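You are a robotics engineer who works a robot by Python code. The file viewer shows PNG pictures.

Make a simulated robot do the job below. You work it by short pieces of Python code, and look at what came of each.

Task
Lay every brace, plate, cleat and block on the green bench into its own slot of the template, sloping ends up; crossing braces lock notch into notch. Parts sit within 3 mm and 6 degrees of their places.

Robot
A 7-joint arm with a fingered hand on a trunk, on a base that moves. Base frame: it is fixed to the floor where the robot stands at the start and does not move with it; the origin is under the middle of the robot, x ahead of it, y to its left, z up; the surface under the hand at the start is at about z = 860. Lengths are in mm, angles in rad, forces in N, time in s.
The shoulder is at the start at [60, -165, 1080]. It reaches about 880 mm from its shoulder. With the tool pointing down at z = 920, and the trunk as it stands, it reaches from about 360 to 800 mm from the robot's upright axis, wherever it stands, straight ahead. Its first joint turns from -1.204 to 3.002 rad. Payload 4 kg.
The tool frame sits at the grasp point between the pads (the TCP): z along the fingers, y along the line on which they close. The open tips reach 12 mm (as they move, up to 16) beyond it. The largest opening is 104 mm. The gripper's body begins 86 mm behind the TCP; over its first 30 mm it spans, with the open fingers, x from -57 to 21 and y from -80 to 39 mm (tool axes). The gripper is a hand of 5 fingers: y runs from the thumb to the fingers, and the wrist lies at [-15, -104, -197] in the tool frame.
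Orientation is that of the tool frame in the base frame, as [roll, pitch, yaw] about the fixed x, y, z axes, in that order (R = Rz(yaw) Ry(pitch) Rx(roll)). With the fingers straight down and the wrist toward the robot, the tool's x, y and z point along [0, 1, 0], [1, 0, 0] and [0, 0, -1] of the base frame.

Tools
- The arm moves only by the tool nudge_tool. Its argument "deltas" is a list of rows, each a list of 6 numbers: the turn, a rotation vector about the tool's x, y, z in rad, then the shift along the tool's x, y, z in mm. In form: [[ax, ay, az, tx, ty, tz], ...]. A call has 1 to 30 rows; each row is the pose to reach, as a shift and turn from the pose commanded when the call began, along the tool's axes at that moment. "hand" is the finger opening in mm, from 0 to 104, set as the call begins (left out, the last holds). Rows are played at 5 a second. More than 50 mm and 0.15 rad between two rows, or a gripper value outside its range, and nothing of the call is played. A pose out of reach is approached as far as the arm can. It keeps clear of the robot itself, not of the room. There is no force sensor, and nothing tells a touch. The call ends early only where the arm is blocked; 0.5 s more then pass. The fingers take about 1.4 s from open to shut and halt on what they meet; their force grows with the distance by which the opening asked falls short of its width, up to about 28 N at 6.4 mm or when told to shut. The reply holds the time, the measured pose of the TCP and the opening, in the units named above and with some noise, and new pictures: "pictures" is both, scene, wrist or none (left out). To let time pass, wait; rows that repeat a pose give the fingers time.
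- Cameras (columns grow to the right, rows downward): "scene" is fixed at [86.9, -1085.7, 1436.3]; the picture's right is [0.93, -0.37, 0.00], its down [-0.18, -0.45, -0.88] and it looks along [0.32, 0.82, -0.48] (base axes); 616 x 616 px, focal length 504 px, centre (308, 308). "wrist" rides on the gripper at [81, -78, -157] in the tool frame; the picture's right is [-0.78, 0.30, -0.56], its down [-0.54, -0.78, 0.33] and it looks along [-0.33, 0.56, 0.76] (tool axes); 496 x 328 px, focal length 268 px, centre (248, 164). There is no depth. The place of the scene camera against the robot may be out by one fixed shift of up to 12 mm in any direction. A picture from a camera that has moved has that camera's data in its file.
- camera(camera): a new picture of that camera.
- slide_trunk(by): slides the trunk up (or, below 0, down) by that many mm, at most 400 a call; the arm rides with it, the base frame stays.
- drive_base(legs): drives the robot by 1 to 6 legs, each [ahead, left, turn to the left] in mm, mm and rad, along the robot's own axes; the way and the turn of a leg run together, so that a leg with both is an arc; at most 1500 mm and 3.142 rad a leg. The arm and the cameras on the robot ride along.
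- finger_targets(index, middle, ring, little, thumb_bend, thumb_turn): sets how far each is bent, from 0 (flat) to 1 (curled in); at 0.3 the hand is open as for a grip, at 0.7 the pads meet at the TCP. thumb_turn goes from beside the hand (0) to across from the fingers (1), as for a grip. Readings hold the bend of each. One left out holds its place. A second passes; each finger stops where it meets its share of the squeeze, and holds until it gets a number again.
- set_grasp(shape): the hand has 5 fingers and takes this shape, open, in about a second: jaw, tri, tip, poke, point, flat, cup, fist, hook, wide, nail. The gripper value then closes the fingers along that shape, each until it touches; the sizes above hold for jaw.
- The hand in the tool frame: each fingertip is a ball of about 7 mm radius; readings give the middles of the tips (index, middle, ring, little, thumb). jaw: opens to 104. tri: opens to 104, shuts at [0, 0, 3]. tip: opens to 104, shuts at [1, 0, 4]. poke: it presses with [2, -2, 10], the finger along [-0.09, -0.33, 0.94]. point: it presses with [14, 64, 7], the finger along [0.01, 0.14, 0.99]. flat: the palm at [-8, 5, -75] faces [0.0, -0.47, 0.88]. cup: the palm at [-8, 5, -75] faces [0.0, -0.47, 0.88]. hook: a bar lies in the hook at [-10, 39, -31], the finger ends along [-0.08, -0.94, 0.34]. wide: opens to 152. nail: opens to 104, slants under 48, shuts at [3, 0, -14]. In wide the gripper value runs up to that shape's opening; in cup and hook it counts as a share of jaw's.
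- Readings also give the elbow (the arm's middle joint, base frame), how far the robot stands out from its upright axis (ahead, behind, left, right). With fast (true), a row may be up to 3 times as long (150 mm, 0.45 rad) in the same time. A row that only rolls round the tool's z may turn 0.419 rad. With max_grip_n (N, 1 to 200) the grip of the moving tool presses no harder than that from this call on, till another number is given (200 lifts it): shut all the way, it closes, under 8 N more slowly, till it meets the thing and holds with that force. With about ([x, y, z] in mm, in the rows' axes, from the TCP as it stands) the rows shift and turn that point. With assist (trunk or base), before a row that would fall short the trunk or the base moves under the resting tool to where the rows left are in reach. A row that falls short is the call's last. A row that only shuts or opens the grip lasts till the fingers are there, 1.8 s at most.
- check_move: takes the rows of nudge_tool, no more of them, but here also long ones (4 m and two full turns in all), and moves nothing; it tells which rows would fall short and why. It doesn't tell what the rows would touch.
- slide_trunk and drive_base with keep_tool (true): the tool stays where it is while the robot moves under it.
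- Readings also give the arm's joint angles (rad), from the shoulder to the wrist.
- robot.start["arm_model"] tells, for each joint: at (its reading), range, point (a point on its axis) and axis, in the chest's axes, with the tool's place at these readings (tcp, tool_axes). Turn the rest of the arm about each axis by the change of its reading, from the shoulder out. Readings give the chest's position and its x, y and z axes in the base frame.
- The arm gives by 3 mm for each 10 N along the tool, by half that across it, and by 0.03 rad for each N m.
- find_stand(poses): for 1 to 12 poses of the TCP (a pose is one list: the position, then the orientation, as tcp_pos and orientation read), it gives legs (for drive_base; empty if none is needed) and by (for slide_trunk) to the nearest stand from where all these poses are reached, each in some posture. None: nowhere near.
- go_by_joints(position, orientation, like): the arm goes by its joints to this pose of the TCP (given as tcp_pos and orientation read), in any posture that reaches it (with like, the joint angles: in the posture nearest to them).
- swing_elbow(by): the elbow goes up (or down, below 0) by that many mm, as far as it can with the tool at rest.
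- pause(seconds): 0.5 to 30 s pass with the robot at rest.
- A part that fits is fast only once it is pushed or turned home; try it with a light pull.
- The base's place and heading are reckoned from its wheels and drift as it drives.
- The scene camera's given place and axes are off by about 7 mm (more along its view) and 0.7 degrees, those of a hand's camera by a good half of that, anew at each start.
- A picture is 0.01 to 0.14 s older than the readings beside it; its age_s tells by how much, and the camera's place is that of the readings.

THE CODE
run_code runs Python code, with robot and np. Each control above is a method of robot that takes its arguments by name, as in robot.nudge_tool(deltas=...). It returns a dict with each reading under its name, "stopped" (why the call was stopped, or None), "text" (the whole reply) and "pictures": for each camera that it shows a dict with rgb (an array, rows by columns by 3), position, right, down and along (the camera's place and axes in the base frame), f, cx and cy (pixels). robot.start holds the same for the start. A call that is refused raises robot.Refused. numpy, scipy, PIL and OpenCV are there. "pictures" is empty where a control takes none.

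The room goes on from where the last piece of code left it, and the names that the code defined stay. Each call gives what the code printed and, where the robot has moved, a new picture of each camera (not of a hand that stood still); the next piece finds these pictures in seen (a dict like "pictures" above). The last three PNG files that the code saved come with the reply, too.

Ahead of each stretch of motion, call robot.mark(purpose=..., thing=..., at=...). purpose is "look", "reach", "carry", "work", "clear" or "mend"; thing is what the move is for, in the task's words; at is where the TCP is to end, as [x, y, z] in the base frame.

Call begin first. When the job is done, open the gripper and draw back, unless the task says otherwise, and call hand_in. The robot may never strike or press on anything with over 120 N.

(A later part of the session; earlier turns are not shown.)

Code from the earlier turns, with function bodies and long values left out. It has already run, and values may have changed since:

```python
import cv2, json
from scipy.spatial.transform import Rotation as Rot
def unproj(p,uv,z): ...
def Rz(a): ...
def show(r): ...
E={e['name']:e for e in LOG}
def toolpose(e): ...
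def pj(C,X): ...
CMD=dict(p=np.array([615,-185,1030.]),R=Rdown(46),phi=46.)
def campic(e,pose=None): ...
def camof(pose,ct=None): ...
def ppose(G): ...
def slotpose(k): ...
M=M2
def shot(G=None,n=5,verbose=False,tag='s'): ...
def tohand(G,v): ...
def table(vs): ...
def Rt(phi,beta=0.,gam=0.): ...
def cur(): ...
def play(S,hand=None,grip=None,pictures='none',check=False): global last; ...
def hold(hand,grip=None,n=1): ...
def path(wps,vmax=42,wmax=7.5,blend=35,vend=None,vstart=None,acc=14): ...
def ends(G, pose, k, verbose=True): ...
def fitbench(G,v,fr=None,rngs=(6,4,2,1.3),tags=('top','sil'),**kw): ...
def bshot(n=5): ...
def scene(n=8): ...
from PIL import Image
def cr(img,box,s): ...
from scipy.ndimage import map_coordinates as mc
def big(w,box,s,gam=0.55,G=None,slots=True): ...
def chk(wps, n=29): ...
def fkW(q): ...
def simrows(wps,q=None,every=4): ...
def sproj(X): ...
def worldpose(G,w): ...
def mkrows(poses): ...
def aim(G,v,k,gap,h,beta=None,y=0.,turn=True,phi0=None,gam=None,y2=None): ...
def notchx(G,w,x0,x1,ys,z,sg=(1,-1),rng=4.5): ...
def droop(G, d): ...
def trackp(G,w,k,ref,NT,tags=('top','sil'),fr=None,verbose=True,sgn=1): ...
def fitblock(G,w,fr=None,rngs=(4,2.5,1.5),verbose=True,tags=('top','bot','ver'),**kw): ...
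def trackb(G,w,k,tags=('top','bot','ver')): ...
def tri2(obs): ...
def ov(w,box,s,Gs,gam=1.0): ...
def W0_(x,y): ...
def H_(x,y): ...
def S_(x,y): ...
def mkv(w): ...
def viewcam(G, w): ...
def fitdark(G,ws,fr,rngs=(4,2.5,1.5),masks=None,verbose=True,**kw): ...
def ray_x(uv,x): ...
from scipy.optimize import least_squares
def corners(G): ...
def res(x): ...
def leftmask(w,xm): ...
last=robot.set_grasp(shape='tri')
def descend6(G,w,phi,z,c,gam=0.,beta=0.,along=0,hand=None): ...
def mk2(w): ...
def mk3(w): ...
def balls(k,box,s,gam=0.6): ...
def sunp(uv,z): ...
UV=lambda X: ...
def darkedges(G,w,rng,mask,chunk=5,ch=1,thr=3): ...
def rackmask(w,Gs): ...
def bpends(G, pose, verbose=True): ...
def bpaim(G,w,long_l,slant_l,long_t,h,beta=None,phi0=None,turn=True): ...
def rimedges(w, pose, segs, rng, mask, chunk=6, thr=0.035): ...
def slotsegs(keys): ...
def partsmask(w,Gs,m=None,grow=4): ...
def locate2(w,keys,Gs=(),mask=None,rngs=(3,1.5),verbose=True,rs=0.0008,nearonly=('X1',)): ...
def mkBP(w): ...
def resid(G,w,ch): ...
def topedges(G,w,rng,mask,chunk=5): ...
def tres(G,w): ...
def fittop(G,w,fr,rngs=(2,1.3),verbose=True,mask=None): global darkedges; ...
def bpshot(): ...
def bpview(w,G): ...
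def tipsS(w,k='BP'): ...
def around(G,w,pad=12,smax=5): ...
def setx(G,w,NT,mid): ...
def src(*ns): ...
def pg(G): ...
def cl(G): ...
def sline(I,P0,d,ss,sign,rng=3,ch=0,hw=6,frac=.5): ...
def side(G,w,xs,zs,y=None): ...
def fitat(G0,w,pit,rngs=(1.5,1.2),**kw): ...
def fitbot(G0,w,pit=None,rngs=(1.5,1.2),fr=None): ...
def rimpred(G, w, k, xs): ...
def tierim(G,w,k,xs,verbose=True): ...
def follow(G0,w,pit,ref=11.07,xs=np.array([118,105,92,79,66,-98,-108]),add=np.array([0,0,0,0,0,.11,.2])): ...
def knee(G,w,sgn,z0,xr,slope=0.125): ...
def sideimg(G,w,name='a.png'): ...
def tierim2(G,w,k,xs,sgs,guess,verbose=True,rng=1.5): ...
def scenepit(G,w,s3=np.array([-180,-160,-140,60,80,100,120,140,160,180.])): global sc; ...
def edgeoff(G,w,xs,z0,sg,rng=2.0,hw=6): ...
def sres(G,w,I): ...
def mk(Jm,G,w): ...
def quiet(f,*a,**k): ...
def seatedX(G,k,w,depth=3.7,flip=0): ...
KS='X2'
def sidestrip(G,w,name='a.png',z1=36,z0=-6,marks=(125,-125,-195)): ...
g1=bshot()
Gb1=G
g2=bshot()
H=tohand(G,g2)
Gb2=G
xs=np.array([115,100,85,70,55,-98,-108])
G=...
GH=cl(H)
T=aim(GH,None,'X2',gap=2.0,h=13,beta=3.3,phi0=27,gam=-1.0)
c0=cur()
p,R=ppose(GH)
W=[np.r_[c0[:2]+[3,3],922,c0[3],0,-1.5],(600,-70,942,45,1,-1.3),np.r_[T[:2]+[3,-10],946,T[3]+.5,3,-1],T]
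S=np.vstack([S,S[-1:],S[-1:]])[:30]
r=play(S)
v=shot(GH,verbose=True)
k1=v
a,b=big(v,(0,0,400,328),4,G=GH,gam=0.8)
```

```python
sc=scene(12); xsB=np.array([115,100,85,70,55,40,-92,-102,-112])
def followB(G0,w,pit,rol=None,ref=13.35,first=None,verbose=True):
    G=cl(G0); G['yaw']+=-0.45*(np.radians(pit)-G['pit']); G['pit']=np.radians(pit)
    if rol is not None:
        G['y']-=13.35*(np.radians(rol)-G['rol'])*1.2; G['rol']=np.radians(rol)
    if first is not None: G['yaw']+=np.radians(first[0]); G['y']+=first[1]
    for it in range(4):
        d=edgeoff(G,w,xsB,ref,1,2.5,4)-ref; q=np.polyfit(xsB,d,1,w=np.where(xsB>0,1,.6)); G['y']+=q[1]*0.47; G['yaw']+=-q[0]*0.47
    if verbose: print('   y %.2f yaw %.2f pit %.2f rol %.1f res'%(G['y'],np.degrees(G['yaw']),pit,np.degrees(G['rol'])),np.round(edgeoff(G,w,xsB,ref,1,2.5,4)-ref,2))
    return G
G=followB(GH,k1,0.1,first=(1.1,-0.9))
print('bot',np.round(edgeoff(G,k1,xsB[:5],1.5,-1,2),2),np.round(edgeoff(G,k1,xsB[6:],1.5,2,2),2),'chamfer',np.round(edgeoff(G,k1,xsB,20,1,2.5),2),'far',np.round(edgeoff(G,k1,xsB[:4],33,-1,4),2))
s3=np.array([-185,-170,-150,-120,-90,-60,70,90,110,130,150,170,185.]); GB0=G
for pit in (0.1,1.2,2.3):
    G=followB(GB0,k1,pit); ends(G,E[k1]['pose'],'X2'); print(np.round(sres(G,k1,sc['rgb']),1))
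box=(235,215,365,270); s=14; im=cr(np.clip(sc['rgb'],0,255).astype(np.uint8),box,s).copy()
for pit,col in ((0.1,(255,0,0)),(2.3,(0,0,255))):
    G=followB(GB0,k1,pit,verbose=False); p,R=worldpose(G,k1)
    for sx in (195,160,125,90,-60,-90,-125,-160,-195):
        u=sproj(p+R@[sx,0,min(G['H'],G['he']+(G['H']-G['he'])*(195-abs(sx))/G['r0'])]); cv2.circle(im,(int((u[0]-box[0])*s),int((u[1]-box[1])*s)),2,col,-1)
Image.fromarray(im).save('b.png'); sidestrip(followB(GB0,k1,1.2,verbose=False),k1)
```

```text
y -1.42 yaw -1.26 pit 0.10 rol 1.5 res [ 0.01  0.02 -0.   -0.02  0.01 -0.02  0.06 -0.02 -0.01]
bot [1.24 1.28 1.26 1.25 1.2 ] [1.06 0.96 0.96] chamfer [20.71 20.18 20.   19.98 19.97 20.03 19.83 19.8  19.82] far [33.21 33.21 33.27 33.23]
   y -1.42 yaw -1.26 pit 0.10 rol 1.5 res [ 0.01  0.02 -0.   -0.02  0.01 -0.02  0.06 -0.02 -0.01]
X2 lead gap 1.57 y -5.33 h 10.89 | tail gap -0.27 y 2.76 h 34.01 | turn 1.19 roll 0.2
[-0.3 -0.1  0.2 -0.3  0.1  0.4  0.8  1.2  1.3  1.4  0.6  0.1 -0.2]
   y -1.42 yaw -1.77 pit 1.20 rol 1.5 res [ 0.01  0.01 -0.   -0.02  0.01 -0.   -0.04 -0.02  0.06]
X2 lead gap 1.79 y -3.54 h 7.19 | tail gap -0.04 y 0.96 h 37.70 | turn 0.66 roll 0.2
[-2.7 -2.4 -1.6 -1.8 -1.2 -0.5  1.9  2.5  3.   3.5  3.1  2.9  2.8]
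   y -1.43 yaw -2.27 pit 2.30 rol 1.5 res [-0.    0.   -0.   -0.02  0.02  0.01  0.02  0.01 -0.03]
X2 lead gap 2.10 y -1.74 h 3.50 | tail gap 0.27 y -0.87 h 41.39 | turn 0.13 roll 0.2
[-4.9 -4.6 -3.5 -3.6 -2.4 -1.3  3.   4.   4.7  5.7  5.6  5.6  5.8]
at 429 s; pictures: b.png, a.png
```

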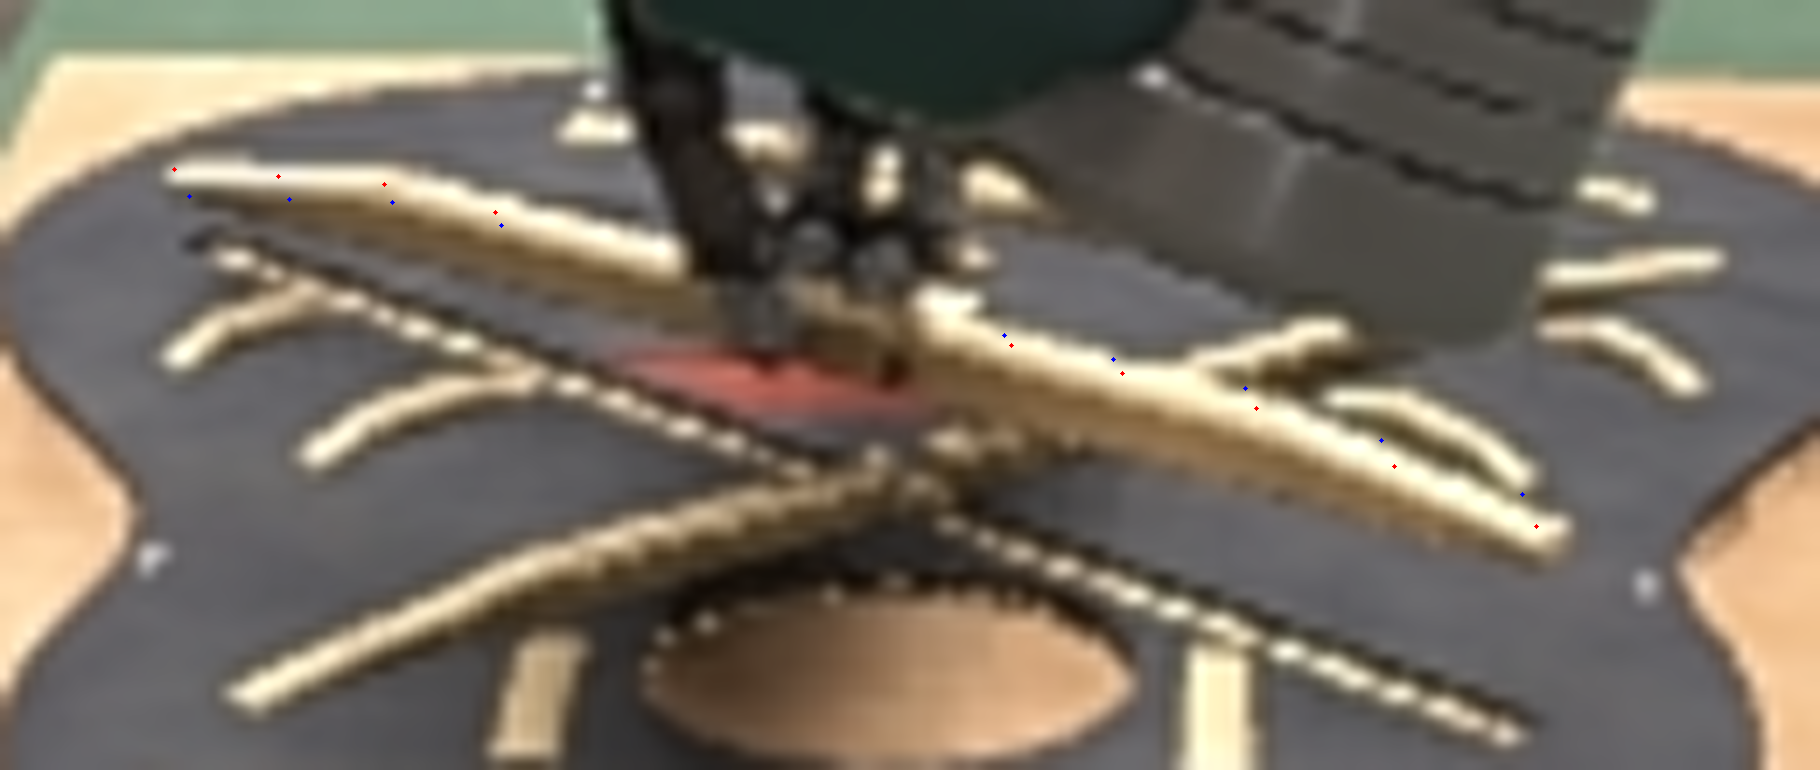

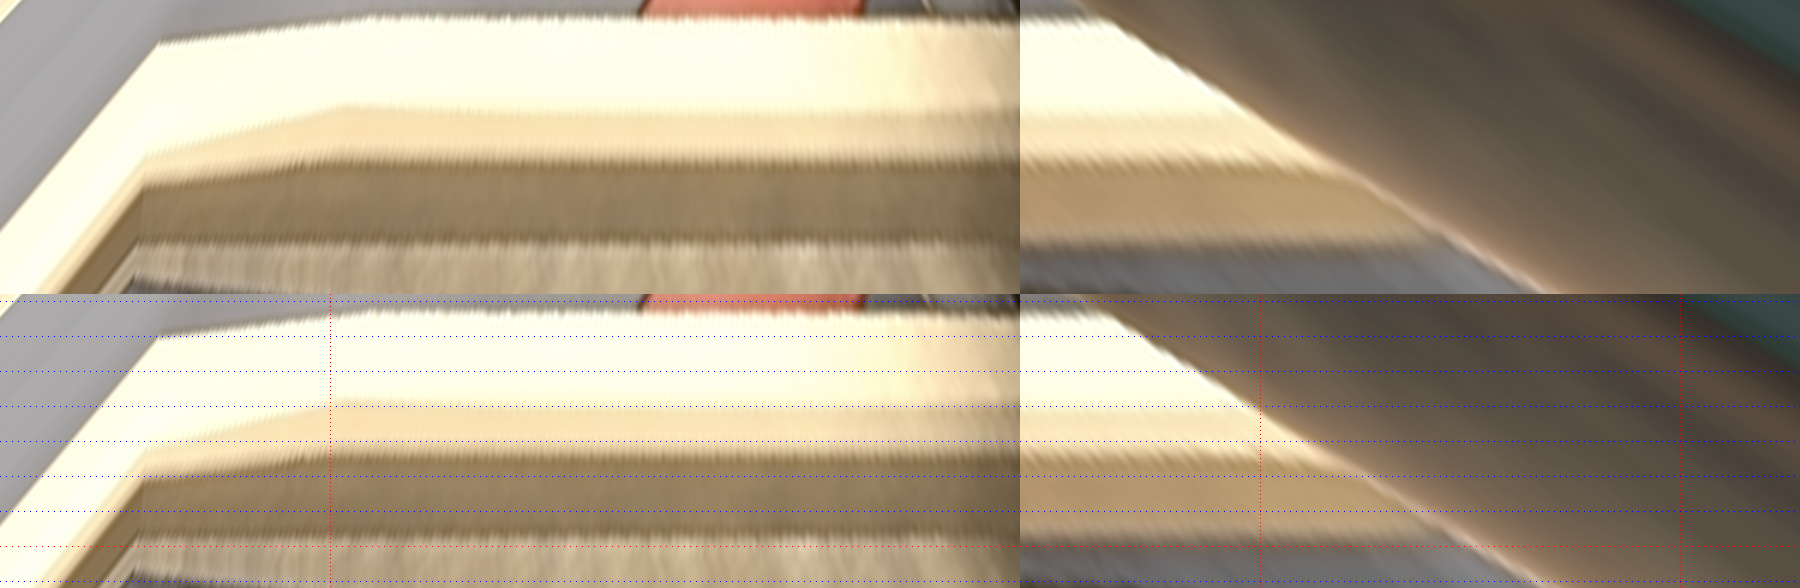

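```python
c,ang=slotpose('X2'); a=Rz(np.radians(ang))[:,0]; b=np.array([a[1],-a[0],0]); s4=np.array([-180,-150,-120,-90,40,70,100,160,180.])
print('slot line',np.round(sline(sc['rgb'],lambda s:c+a*s+[0,0,-2.],None,s4,1,rng=2.0,ch=2,hw=9),1))
GH=followB(GB0,k1,0.0,rol=0.7,ref=12.35); ends(GH,E[k1]['pose'],'X2')
A=aim(GH,k1,'X2',gap=2.0,h=-2.2,y=-2.0,y2=1.2,turn=True,beta=3.3,gam=2.5); B=aim(GH,k1,'X2',gap=1.6,h=-3.0,y=1.6,y2=-2.0,turn=True,beta=3.3,gam=2.5); print(np.round(A-cur(),2),np.round(B-cur(),2))
T0=cur(); A1=T0+(A-T0)*np.array([.7,.7,.25,.7,1,.6]); A2=T0+(A-T0)*np.array([1,1,.7,1,1,1])
play([A1,A2,A,A+(B-A)*.35,A+(B-A)*.7,B,B,B]); v=shot(GH); k2=v; table([k1,k2])
ends(GH,E[v]['pose'],'X2'); G=followB(GH,v,0.0,ref=12.35); ends(G,E[v]['pose'],'X2'); print(last['opening']); sc=scene(12); print(np.round(sres(G,v,sc['rgb']),1))
def sideimg(G,w,name='a.png',z1=36,z0=-14):
    zs=np.arange(z1,z0,-1/7.); xs_=np.r_[np.arange(165,15,-1/7.),np.arange(-85,-185,-1/7.)]; A=np.clip(side(G,w,xs_,zs),0,255); A=(255*(A/255)**0.7).astype(np.uint8); B=A.copy(); rp=rimpred(G,w,KS,xs_)
    for j in range(0,len(xs_),6):
        B[int(z1*7),j]=(0,0,255); i=int((z1-rp[j])*7)
        if 0<=i<len(zs): B[i,j:j+2]=(255,0,0)
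    Image.fromarray(np.vstack([A,B])).save(name)
sideimg(G,v)
```

```text
slot line [-1.2 -1.1 -0.8 -1.  -0.9 -0.9 -0.5 -1.  -0.6]
   y -0.72 yaw -1.22 pit 0.00 rol 0.7 res [-0.    0.02 -0.   -0.02  0.01 -0.01  0.05 -0.06  0.02]
X2 lead gap 1.52 y -4.79 h 11.24 | tail gap -0.26 y 3.61 h 33.68 | turn 1.24 roll -0.6
[  1.15  -0.01 -13.25  -0.77   0.     3.5 ] [  1.19   0.43 -14.06  -1.77   0.     3.5 ]
s167 n 22 0 med 0.03 out 0 vs readings [0.2 0.2 0.1] [-0.1  0.2 -0.2] sd [0.78 0.65 0.55] | vs cmd [-0.72  0.31 -0.87]
 s166 t 428.6 off[-0.78  0.20 -2.02  1.18 -3.25  2.47] [1.124, 0.539, -1.504, 2.086, 0.499, -1.478, 1.29]
 s167 t 430.3 off[-0.72  0.31 -0.87 -0.18  2.90  7.23] dcmd[  1.19   0.43 -14.06 -34.33] dact[  1.25   0.54 -12.90 -29.55] [1.114, 0.513, -1.494, 2.026, 0.555, -1.487, 1.279]
X2 lead gap 1.49 y 0.62 h -1.58 | tail gap -0.32 y -0.98 h 20.82 | turn -0.24 roll 3.3
   y -0.70 yaw -1.21 pit 0.00 rol 0.7 res [-0.02 -0.    0.    0.   -0.    0.03  0.04 -0.08  0.01]
X2 lead gap 1.49 y 0.62 h -1.58 | tail gap -0.32 y -0.92 h 20.82 | turn -0.23 roll 3.3
6.0
[-0.7 -0.6 -0.4 -1.1 -1.  -0.1  0.4  0.4  0.3 -0.1 -0.5  0.5  0. ]
at 430 s; pictures: scene, wrist, a.png
```

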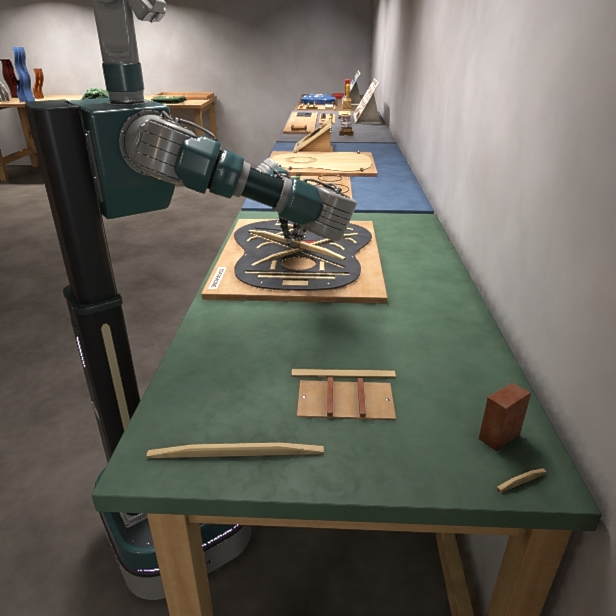

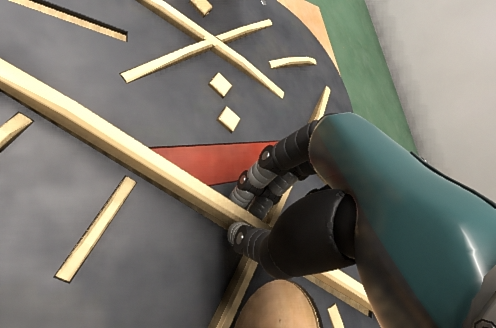

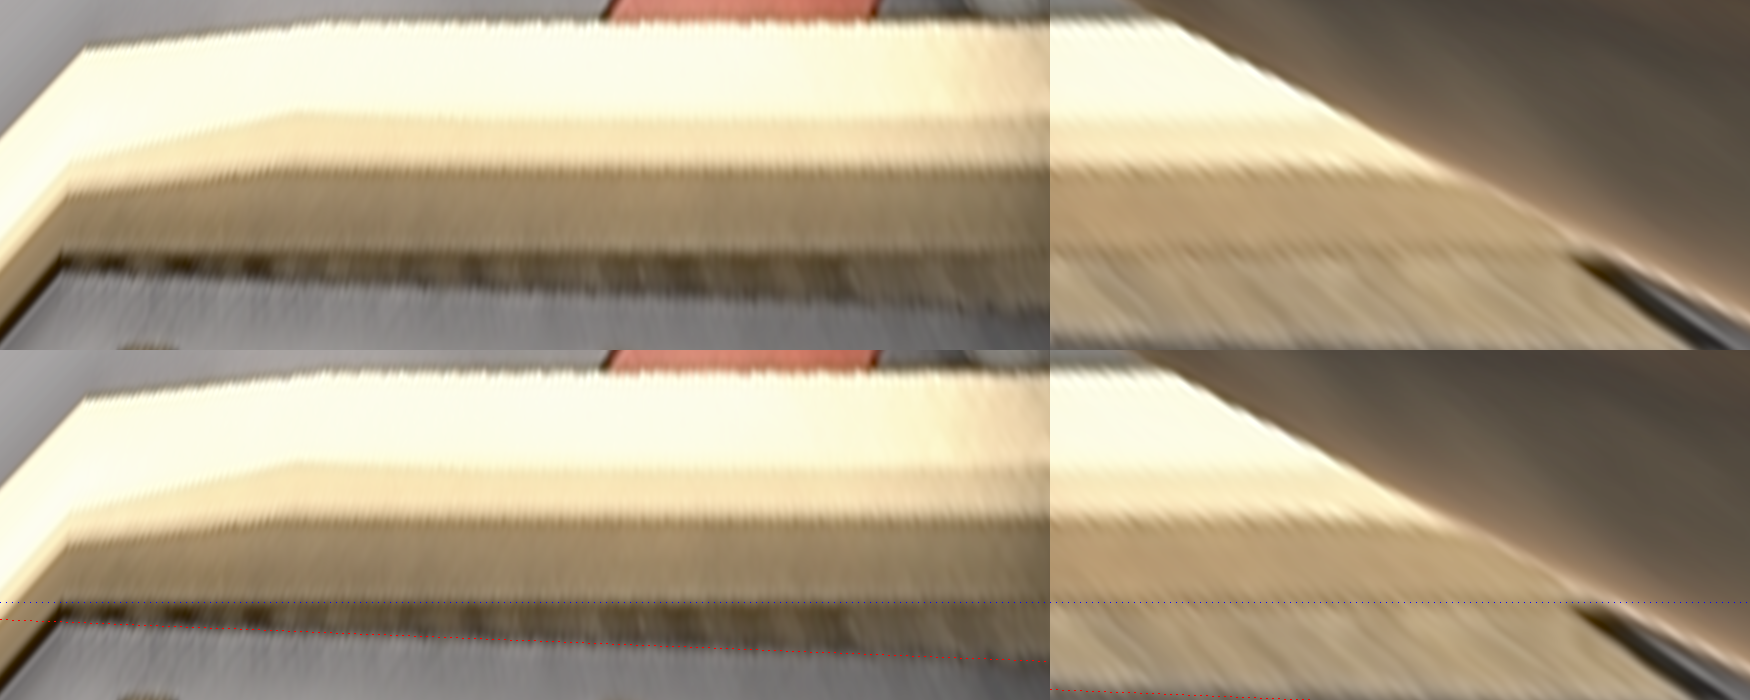

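```python
o=ends(G,E[k2]['pose'],'X2',False); GH=G
T=cur(); T[:3]+=o['a']*0.5+o['b']*0.0+[0,0,-3.4]; T[3]+=0.1
T0=cur(); play([T0+(T-T0)*np.array([.3,.3,.55,1,1,1]),T,T,T]); v=shot(GH); k3=v; table([k2,k3])
ends(GH,E[v]['pose'],'X2'); G=followB(GH,v,0.0,ref=12.35); ends(G,E[v]['pose'],'X2'); print(last['opening']); sc=scene(12); print(np.round(sres(G,v,sc['rgb']),1)); sideimg(G,v)
```

```text
s168 n 21 0 med 0.04 out 0 vs readings [-0.1 -0.2 -0.1] [-0.2 -0.   0.2] sd [0.78 0.66 0.55] | vs cmd [ 0.1  -1.03 -0.58]
 s167 t 430.3 off[-0.72  0.31 -0.87 -0.18  2.90  7.23] [1.114, 0.513, -1.494, 2.026, 0.555, -1.487, 1.279]
 s168 t 431.2 off[ 0.10 -1.03 -0.58 -0.42  3.31  4.71] dcmd[-0.21  0.45 -3.40  1.75] dact[ 0.62 -0.89 -3.12 -0.77] [1.108, 0.515, -1.497, 2.023, 0.55, -1.48, 1.279]
X2 lead gap 2.56 y 0.94 h -4.71 | tail gap -1.39 y -0.89 h 17.71 | turn -0.27 roll 3.3
   y -0.68 yaw -1.06 pit 0.00 rol 0.7 res [ 0.   -0.02  0.01 -0.02 -0.    0.04  0.05 -0.01 -0.06]
X2 lead gap 2.56 y 0.43 h -4.69 | tail gap -1.39 y -0.35 h 17.68 | turn -0.12 roll 3.3
6.0
[-0.8 -0.4 -0.4 -0.7 -0.8  0.2 -0.2  0.2  0.1  0.1 -0.9 -1.1 -0.2]
at 431 s; pictures: scene, wrist, a.png
```

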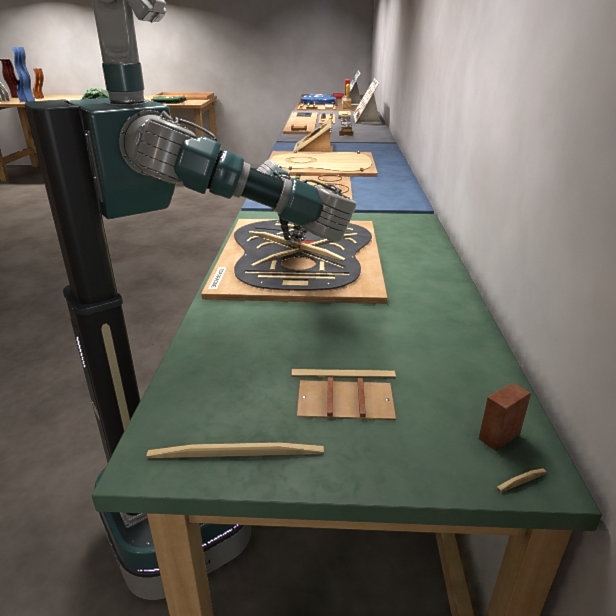

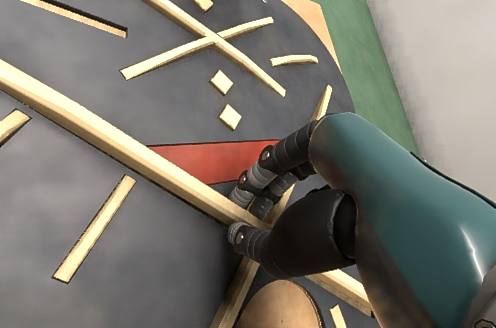

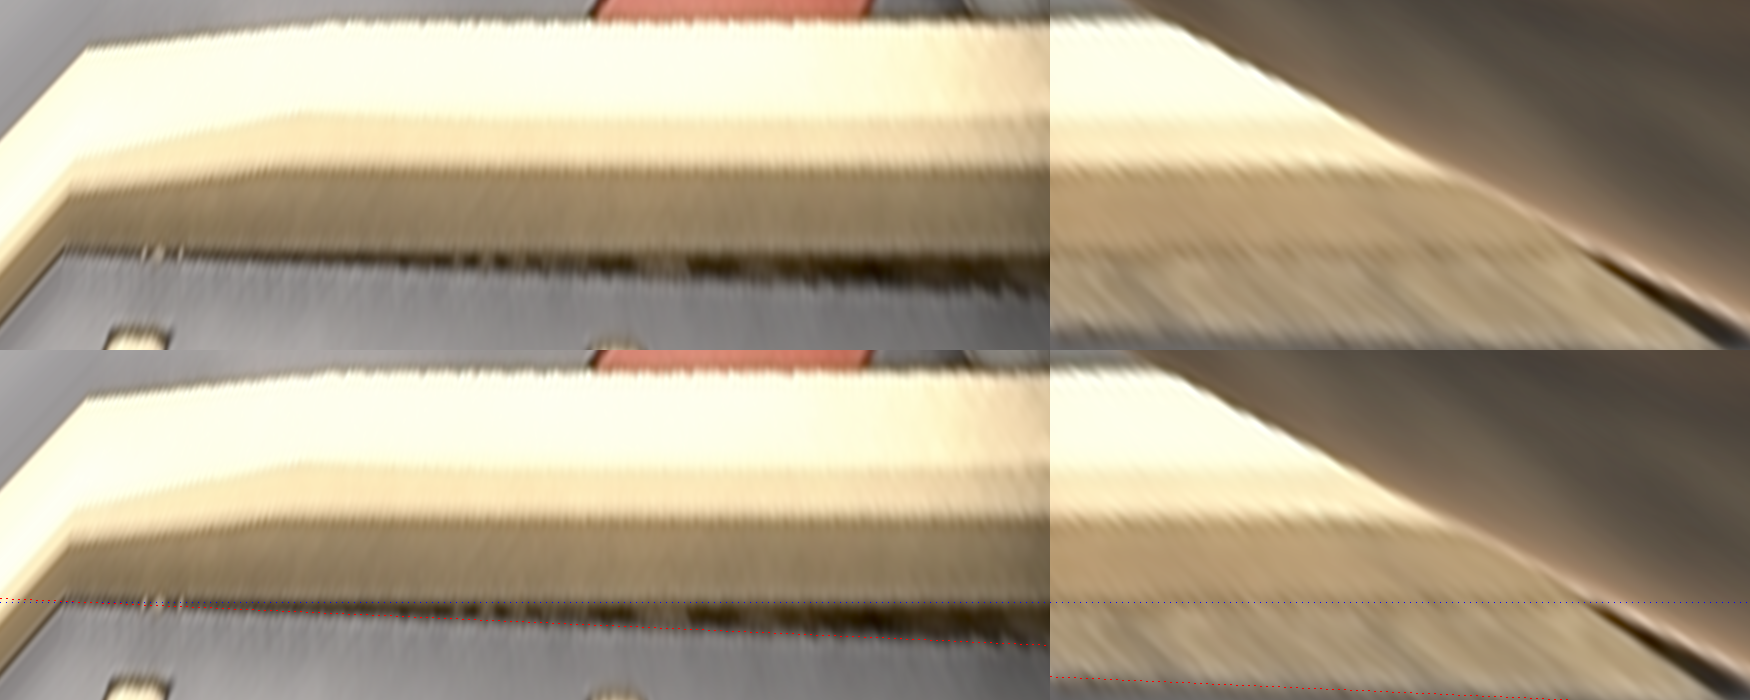

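```python
def leadknee(G,w):
    xs=np.arange(98,148,1.); zs=np.array([edgeoff(G,w,[x],12.35-0.125*max(x-124,0),1,1.6,1.5)[0] for x in xs]); f=lambda q: q[0]-0.125*np.clip(xs-q[1],0,None)-zs
    return least_squares(f,[12.3,124.3],loss='soft_l1',f_scale=.1).x
def homloc(wa,wb,Gs=()):
    # pose of wb from the template's face as seen in wa (already located)
    Ca=camof(E[wa]['pose']); ma=partsmask(wa,Gs,grow=14); mb=partsmask(wb,Gs,grow=14); ga=np.log(E[wa]['pic']['rgb'].astype(float).mean(2)+15); gb=np.log(E[wb]['pic']['rgb'].astype(float).mean(2)+15)
    hp=lambda g:gaussian_filter(g,1.0)-gaussian_filter(g,4); ga=hp(ga); gb=hp(gb); gy,gx=np.gradient(ga); ii=np.argwhere((np.hypot(gx,gy)>0.03)&(ma>0)); cp=campic(E[wa])
    X=np.array([unproj(cp,(j+.5,i+.5),M['zt']+0.5) for i,j in ii]); k=np.linalg.norm(X[:,:2]-E[wa]['pose'][0][:2],axis=1)<150; X=X[k]; va=ga[ii[k,0],ii[k,1]]
    p0,R0=toolpose(E[wb]); P=lambda x:(p0+x[:3],Rot.from_rotvec(x[3:]).as_matrix()@R0); uv=pj(camof(E[wb]['pose']),X); ok=(uv[:,0]>4)&(uv[:,0]<492)&(uv[:,1]>4)&(uv[:,1]<324); ok[ok]&=mb[uv[ok,1].astype(int),uv[ok,0].astype(int)]>0; X=X[ok]; va=va[ok]
    def f(x): uv=pj(camof(P(x)),X)-.5; return np.r_[(mc(gb,[uv[:,1],uv[:,0]],order=1,mode='nearest')-va)/0.15,x[:3]/1.2,x[3:]/0.0008]
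    pose=E[wb]['pose']; s=least_squares(f,np.r_[pose[0]-p0,Rot.from_matrix(pose[1]@R0.T).as_rotvec()],loss='soft_l1',f_scale=.3,x_scale=[1,1,1,.003,.003,.003],diff_step=None); print(wb,'n',len(X),'moved',np.round(P(s.x)[0]-pose[0],2),'vs readings',np.round(s.x[:3],2),np.round(s.x[3:]*1e3,1)); return P(s.x)
from scipy.ndimage import gaussian_filter
GH=G
for w in (k2,k3):
    pose=homloc(k1,w,[GH]); ends(GH,pose,'X2')
E[k3]['pose']=pose
for w in (k1,k2,k3): print(w,leadknee(followB(GH,w,0.0,ref=12.35,verbose=False),w))
Gq=cl(Gb2); xs=np.arange(98,148,1.); zs=np.array([edgeoff(Gb2,g2,[x],13.35-0.125*max(x-124,0),1,1.6,1.5)[0] for x in xs]); print('bench',least_squares(lambda q: q[0]-0.125*np.clip(xs-q[1],0,None)-zs,[13.3,124.3],loss='soft_l1',f_scale=.1).x)
T=aim(GH,k3,'X2',gap=0.2,h=-4.8,y=0.2,y2=-0.5,turn=True,beta=1.9); print(np.round(T-cur(),2))
```

```text
s167 n 6859 moved [-0.38  0.35 -0.65] vs readings [-0.2   0.6  -0.57] [ 4.  -2.3 -0.7]
X2 lead gap 0.95 y 0.11 h -1.70 | tail gap 0.16 y -0.67 h 19.61 | turn -0.11 roll 3.1
s168 n 6567 moved [-0.24  0.63 -1.07] vs readings [-0.38  0.45 -1.13] [ 4.6 -2.9  0.2]
X2 lead gap 1.81 y 0.58 h -5.14 | tail gap -0.71 y -0.29 h 15.98 | turn -0.13 roll 3.1
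s166 [ 12.35758035 125.15411171]
s167 [ 12.33603271 124.77150171]
s168 [ 12.33544229 124.67707055]
bench [ 13.40348098 124.97250009]
[-0.72  0.85 -4.4   0.02 -1.4   0.  ]
at 431 s; pictures: none, as the robot has not moved
```

```python
T=cur(); T[:3]+=o['a']*1.6+o['b']*(-0.25)+[0,0,-4.9]; T[4]=1.9
T0=cur(); play([T0+(T-T0)*np.array([.9,.9,.12,1,.12,1]),T0+(T-T0)*np.array([1,1,.55,1,.55,1]),T,T,T]); v=shot(GH); k4=v; table([k3,k4])
ends(GH,E[v]['pose'],'X2'); G=followB(GH,v,0.0,ref=12.35); ends(G,E[v]['pose'],'X2'); print(last['opening'],leadknee(G,v)); sc=scene(12); print(np.round(sres(G,v,sc['rgb']),1)); sideimg(G,v)
ends(G,homloc(k1,k4,[GH]),'X2')
Image.fromarray(cr(np.clip(sc['rgb'],0,255).astype(np.uint8),(235,215,365,270),14)).save('b.png')
```

```text
s169 n 23 0 med 0.03 out 0 vs readings [-0.3 -0.4 -0.2] [-0.2 -0.1  0.2] sd [0.78 0.66 0.54] | vs cmd [-0.38  0.27 -1.  ]
 s168 t 431.2 off[-0.14 -0.40 -1.66  4.45  0.42  4.76] [1.108, 0.515, -1.497, 2.023, 0.55, -1.48, 1.279]
 s169 t 432.3 off[-0.38  0.27 -1.00  2.21 -1.61  4.12] dcmd[-0.90  1.34 -4.90 -0.00] dact[-1.15  2.02 -4.24 -0.60] [1.105, 0.522, -1.508, 2.023, 0.539, -1.449, 1.299]
X2 lead gap -0.98 y 0.52 h -5.20 | tail gap 1.72 y -0.59 h 7.52 | turn -0.16 roll 3.0
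   y -0.59 yaw -1.19 pit 0.00 rol 0.7 res [-0.02  0.03 -0.   -0.   -0.01  0.02 -0.06 -0.01  0.05]
X2 lead gap -0.98 y 1.05 h -5.22 | tail gap 1.72 y -0.93 h 7.54 | turn -0.29 roll 3.0
6.0 [ 12.35262706 125.29780483]
[-0.2  0.2  0.5  0.5  0.1  0.4  0.8  0.4  0.3  0.4 -0.3 -0.6 -0.2]
s169 n 5838 moved [-0.62  0.6  -0.19] vs readings [-0.93  0.18 -0.36] [-0.2 -0.9  0.2]
X2 lead gap -1.78 y 0.76 h -5.46 | tail gap 2.52 y -1.24 h 7.40 | turn -0.29 roll 3.0
at 432 s; pictures: scene, wrist, a.png, b.png
```

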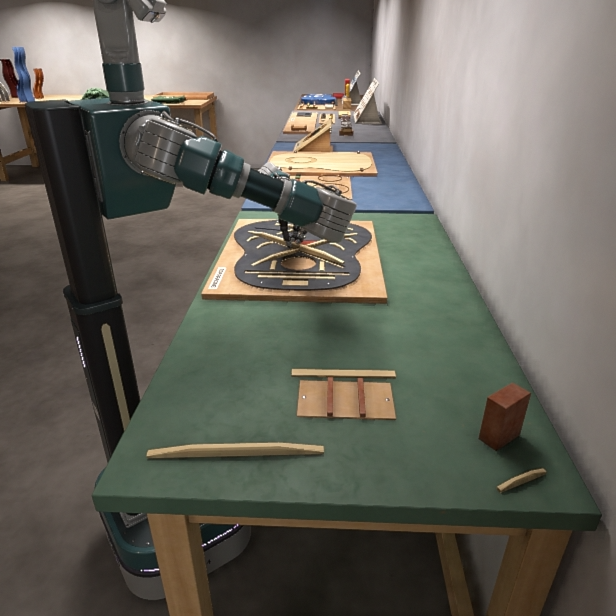

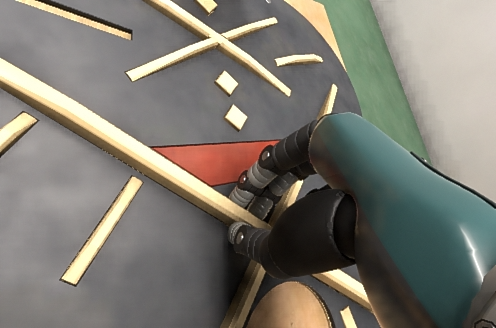

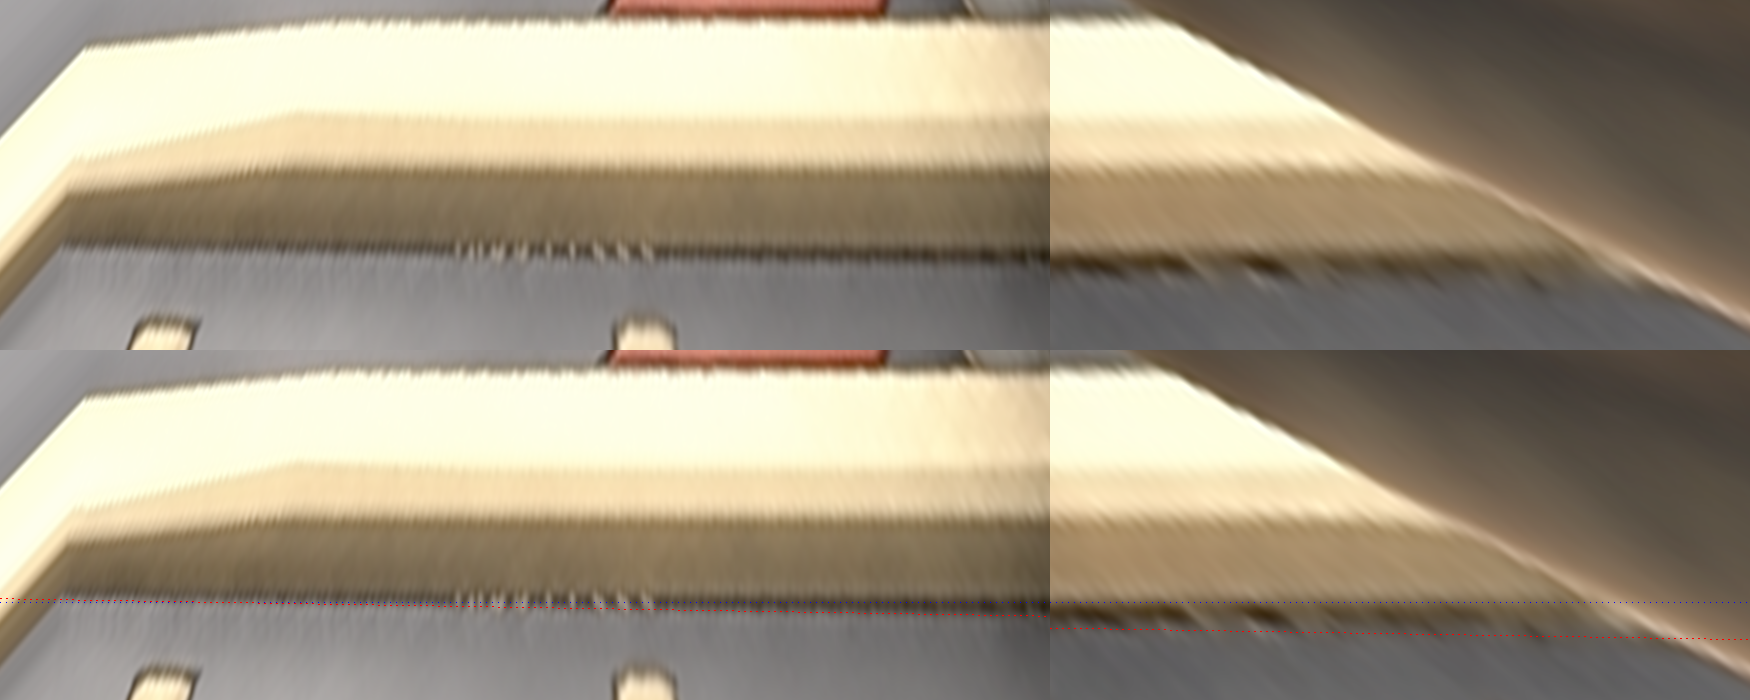

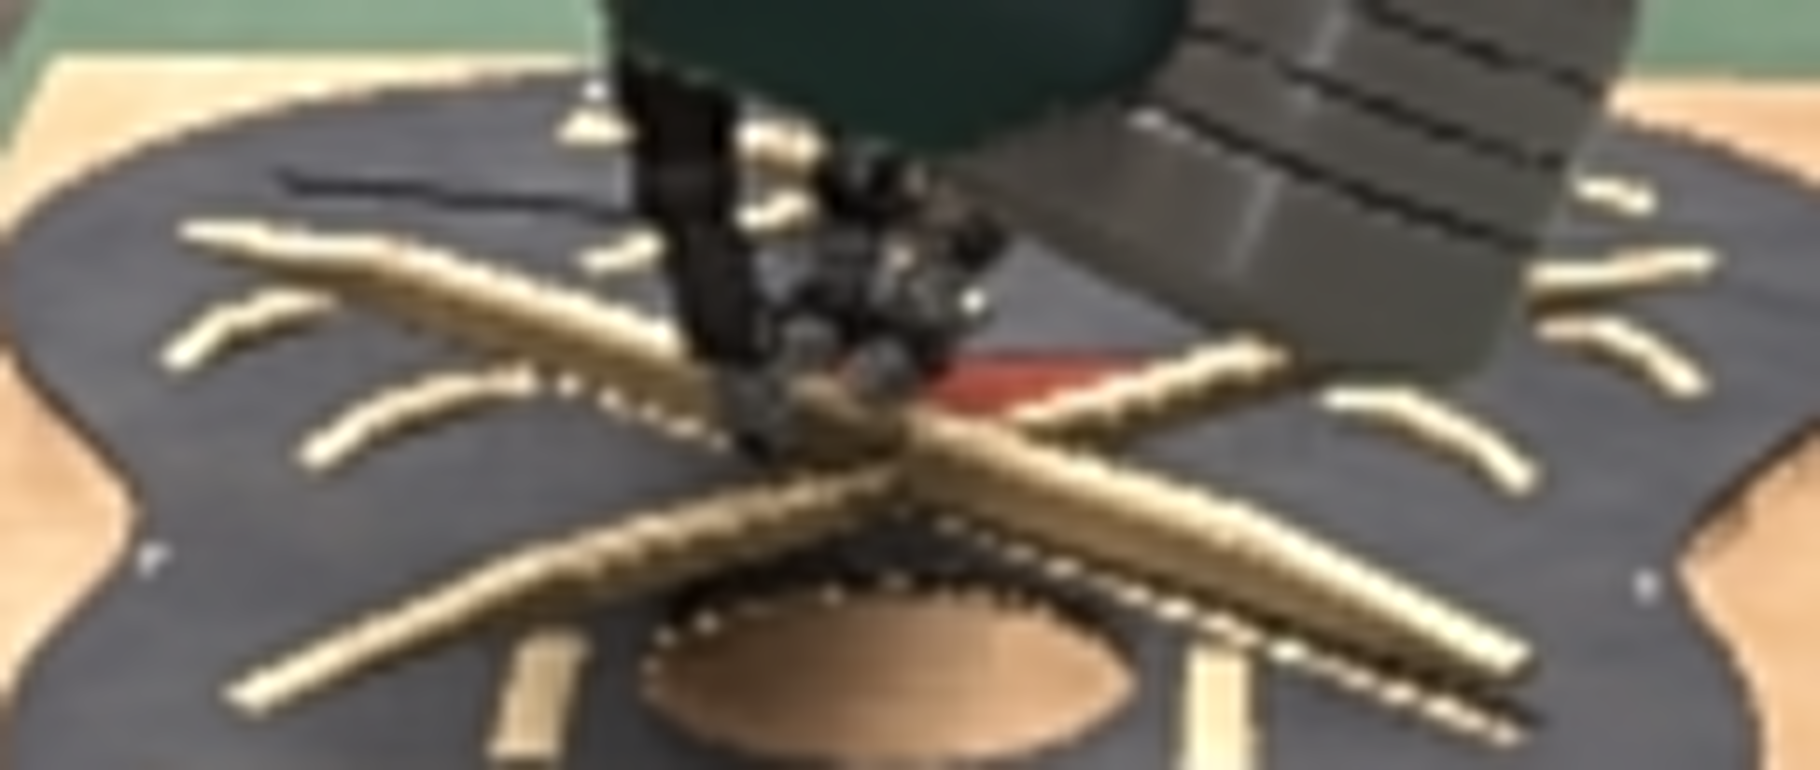

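```python
print(cur(),E[k4]['pose'][0])
T=cur(); T[:3]+=o['a']*1.1+o['b']*0.75+[0,0,-4.1]; T[4]=0.85; T[3]+=0.3
T0=cur(); play([T0+(T-T0)*np.array([1,1,.05,1,.05,1]),T0+(T-T0)*np.array([1,1,.35,1,.3,1]),T0+(T-T0)*np.array([1,1,.7,1,.65,1]),T,T,T]); v=shot(GH); k5=v; table([k4,k5])
ends(GH,E[v]['pose'],'X2'); G=followB(GH,v,0.0,ref=12.35); ends(G,E[v]['pose'],'X2'); print(last['opening'],leadknee(G,v)); sc=scene(12); print(np.round(sres(G,v,sc['rgb']),1)); sideimg(G,v)
ends(G,homloc(k1,k5,[GH]),'X2')
Image.fromarray(cr(np.clip(sc['rgb'],0,255).astype(np.uint8),(235,215,365,270),14)).save('b.png')
```

```text
[548.79213276 212.84369599 901.7540724   25.63405116   1.9          2.5       ] [548.40753827 213.11297137 900.75537513]
s170 n 24 0 med 0.04 out 0 vs readings [-0.2 -0.2 -0.2] [-0.2  0.2 -0. ] sd [0.78 0.66 0.54] | vs cmd [-1.21 -0.07  0.71]
 s169 t 432.3 off[-0.38  0.27 -1.00  2.21 -1.61  4.12] [1.105, 0.522, -1.508, 2.023, 0.539, -1.449, 1.299]
 s170 t 433.6 off[-1.21 -0.07  0.71 -1.77 -5.29 -2.22] dcmd[ 0.22  1.31 -4.10  5.24] dact[-0.61  0.97 -2.39 -1.06] [1.094, 0.525, -1.506, 2.018, 0.534, -1.431, 1.302]
X2 lead gap -2.36 y 0.61 h -5.03 | tail gap 2.97 y -0.93 h 2.56 | turn -0.23 roll 3.0
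   y -0.61 yaw -1.05 pit 0.00 rol 0.7 res [-0.04  0.02 -0.01 -0.01  0.03  0.01  0.03 -0.02 -0.04]
X2 lead gap -2.37 y 0.64 h -5.03 | tail gap 2.97 y -0.81 h 2.56 | turn -0.21 roll 3.0
6.0 [ 12.33893533 124.84473448]
[-1.2 -0.8 -0.2 -0.5 -0.9 -2.1  0.3  0.5  0.5  0.2 -0.1  0.2 -0.3]
s170 n 5764 moved [ 0.22  0.64 -0.48] vs readings [ 0.04  0.4  -0.7 ] [-3.   0.1 -0.1]
X2 lead gap -2.81 y 1.11 h -6.00 | tail gap 3.43 y -0.38 h 2.56 | turn -0.22 roll 3.0
at 434 s; pictures: scene, wrist, a.png, b.png
```

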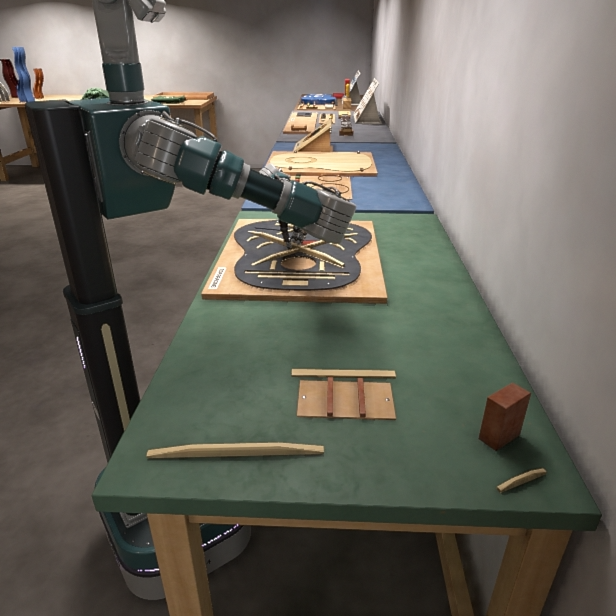

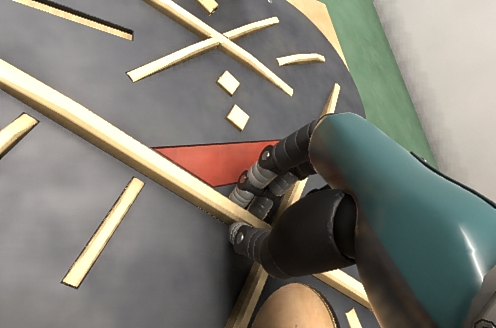

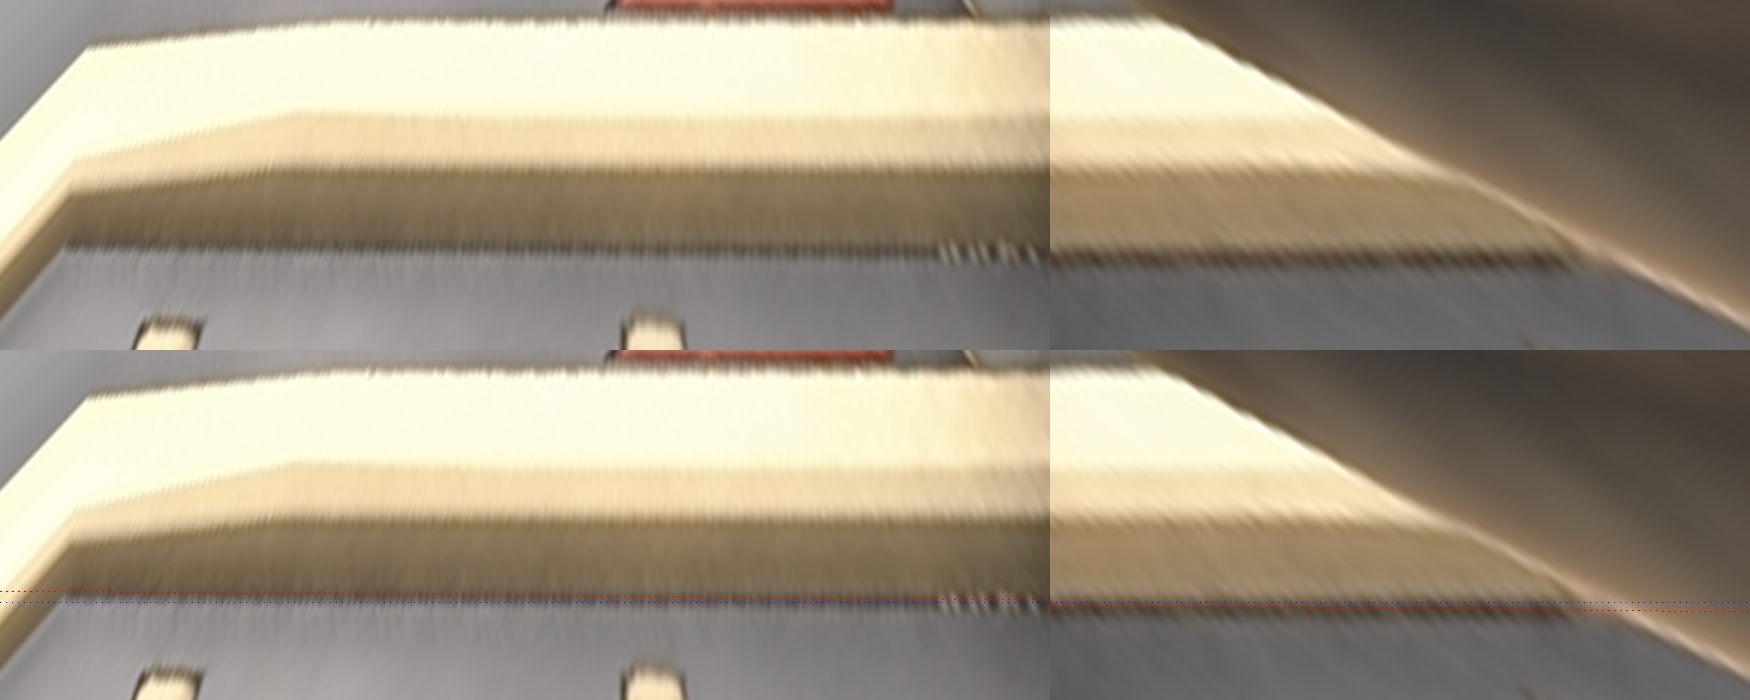

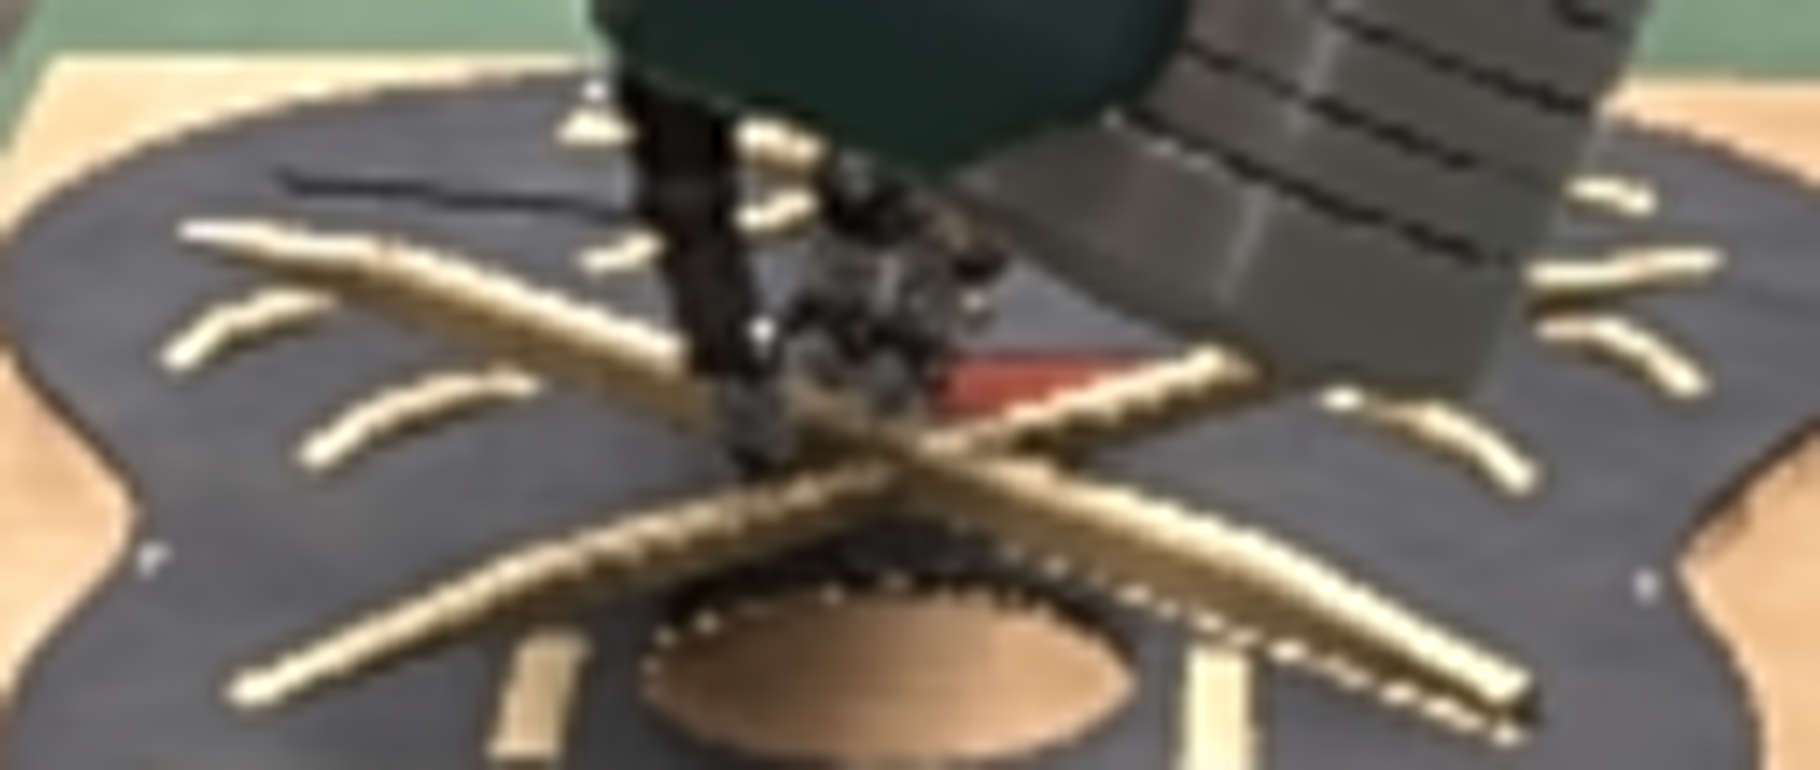

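```python
GH=G; T=cur(); T[3]+=0.3; T[:3]+=o['b']*0.2+[0,0,0.3]
play([T,T]); 
robot.mark(purpose='clear',thing='brace',at=list(map(float,CMD['p'])))
r=hold(17,n=3); v=shot(GH); k6=v
HX2=seatedX(GH,'X2',v); sideimg(HX2,v); print(np.round(edgeoff(HX2,v,xsB,13,1,4),2))
sc=scene(12); print(np.round(sres(HX2,v,sc['rgb']),1)); Image.fromarray(cr(np.clip(sc['rgb'],0,255).astype(np.uint8),(235,215,365,270),14)).save('b.png')
```

```text
t 436.0 open 16.0 tips [[9.4, 15.6, 4.4], [-8.9, 16.3, 5.5], [-0.4, -17.0, 3.3]]
s171 n 25 0 med 0.05 out 0 vs readings [-0.  -0.  -0.1] [-0.4 -0.   0.3] sd [0.78 0.66 0.54] | vs cmd [-1.    0.02  1.1 ]
[11.92 11.94 11.97 12.01 12.03 12.05 12.25 12.26 12.39]
[-2.5 -2.1 -1.8 -1.2 -1.6 -2.  -1.2 -0.8 -0.9 -0.7 -1.4 -1.7 -1.9]
at 436 s; pictures: scene, wrist, a.png, b.png
```

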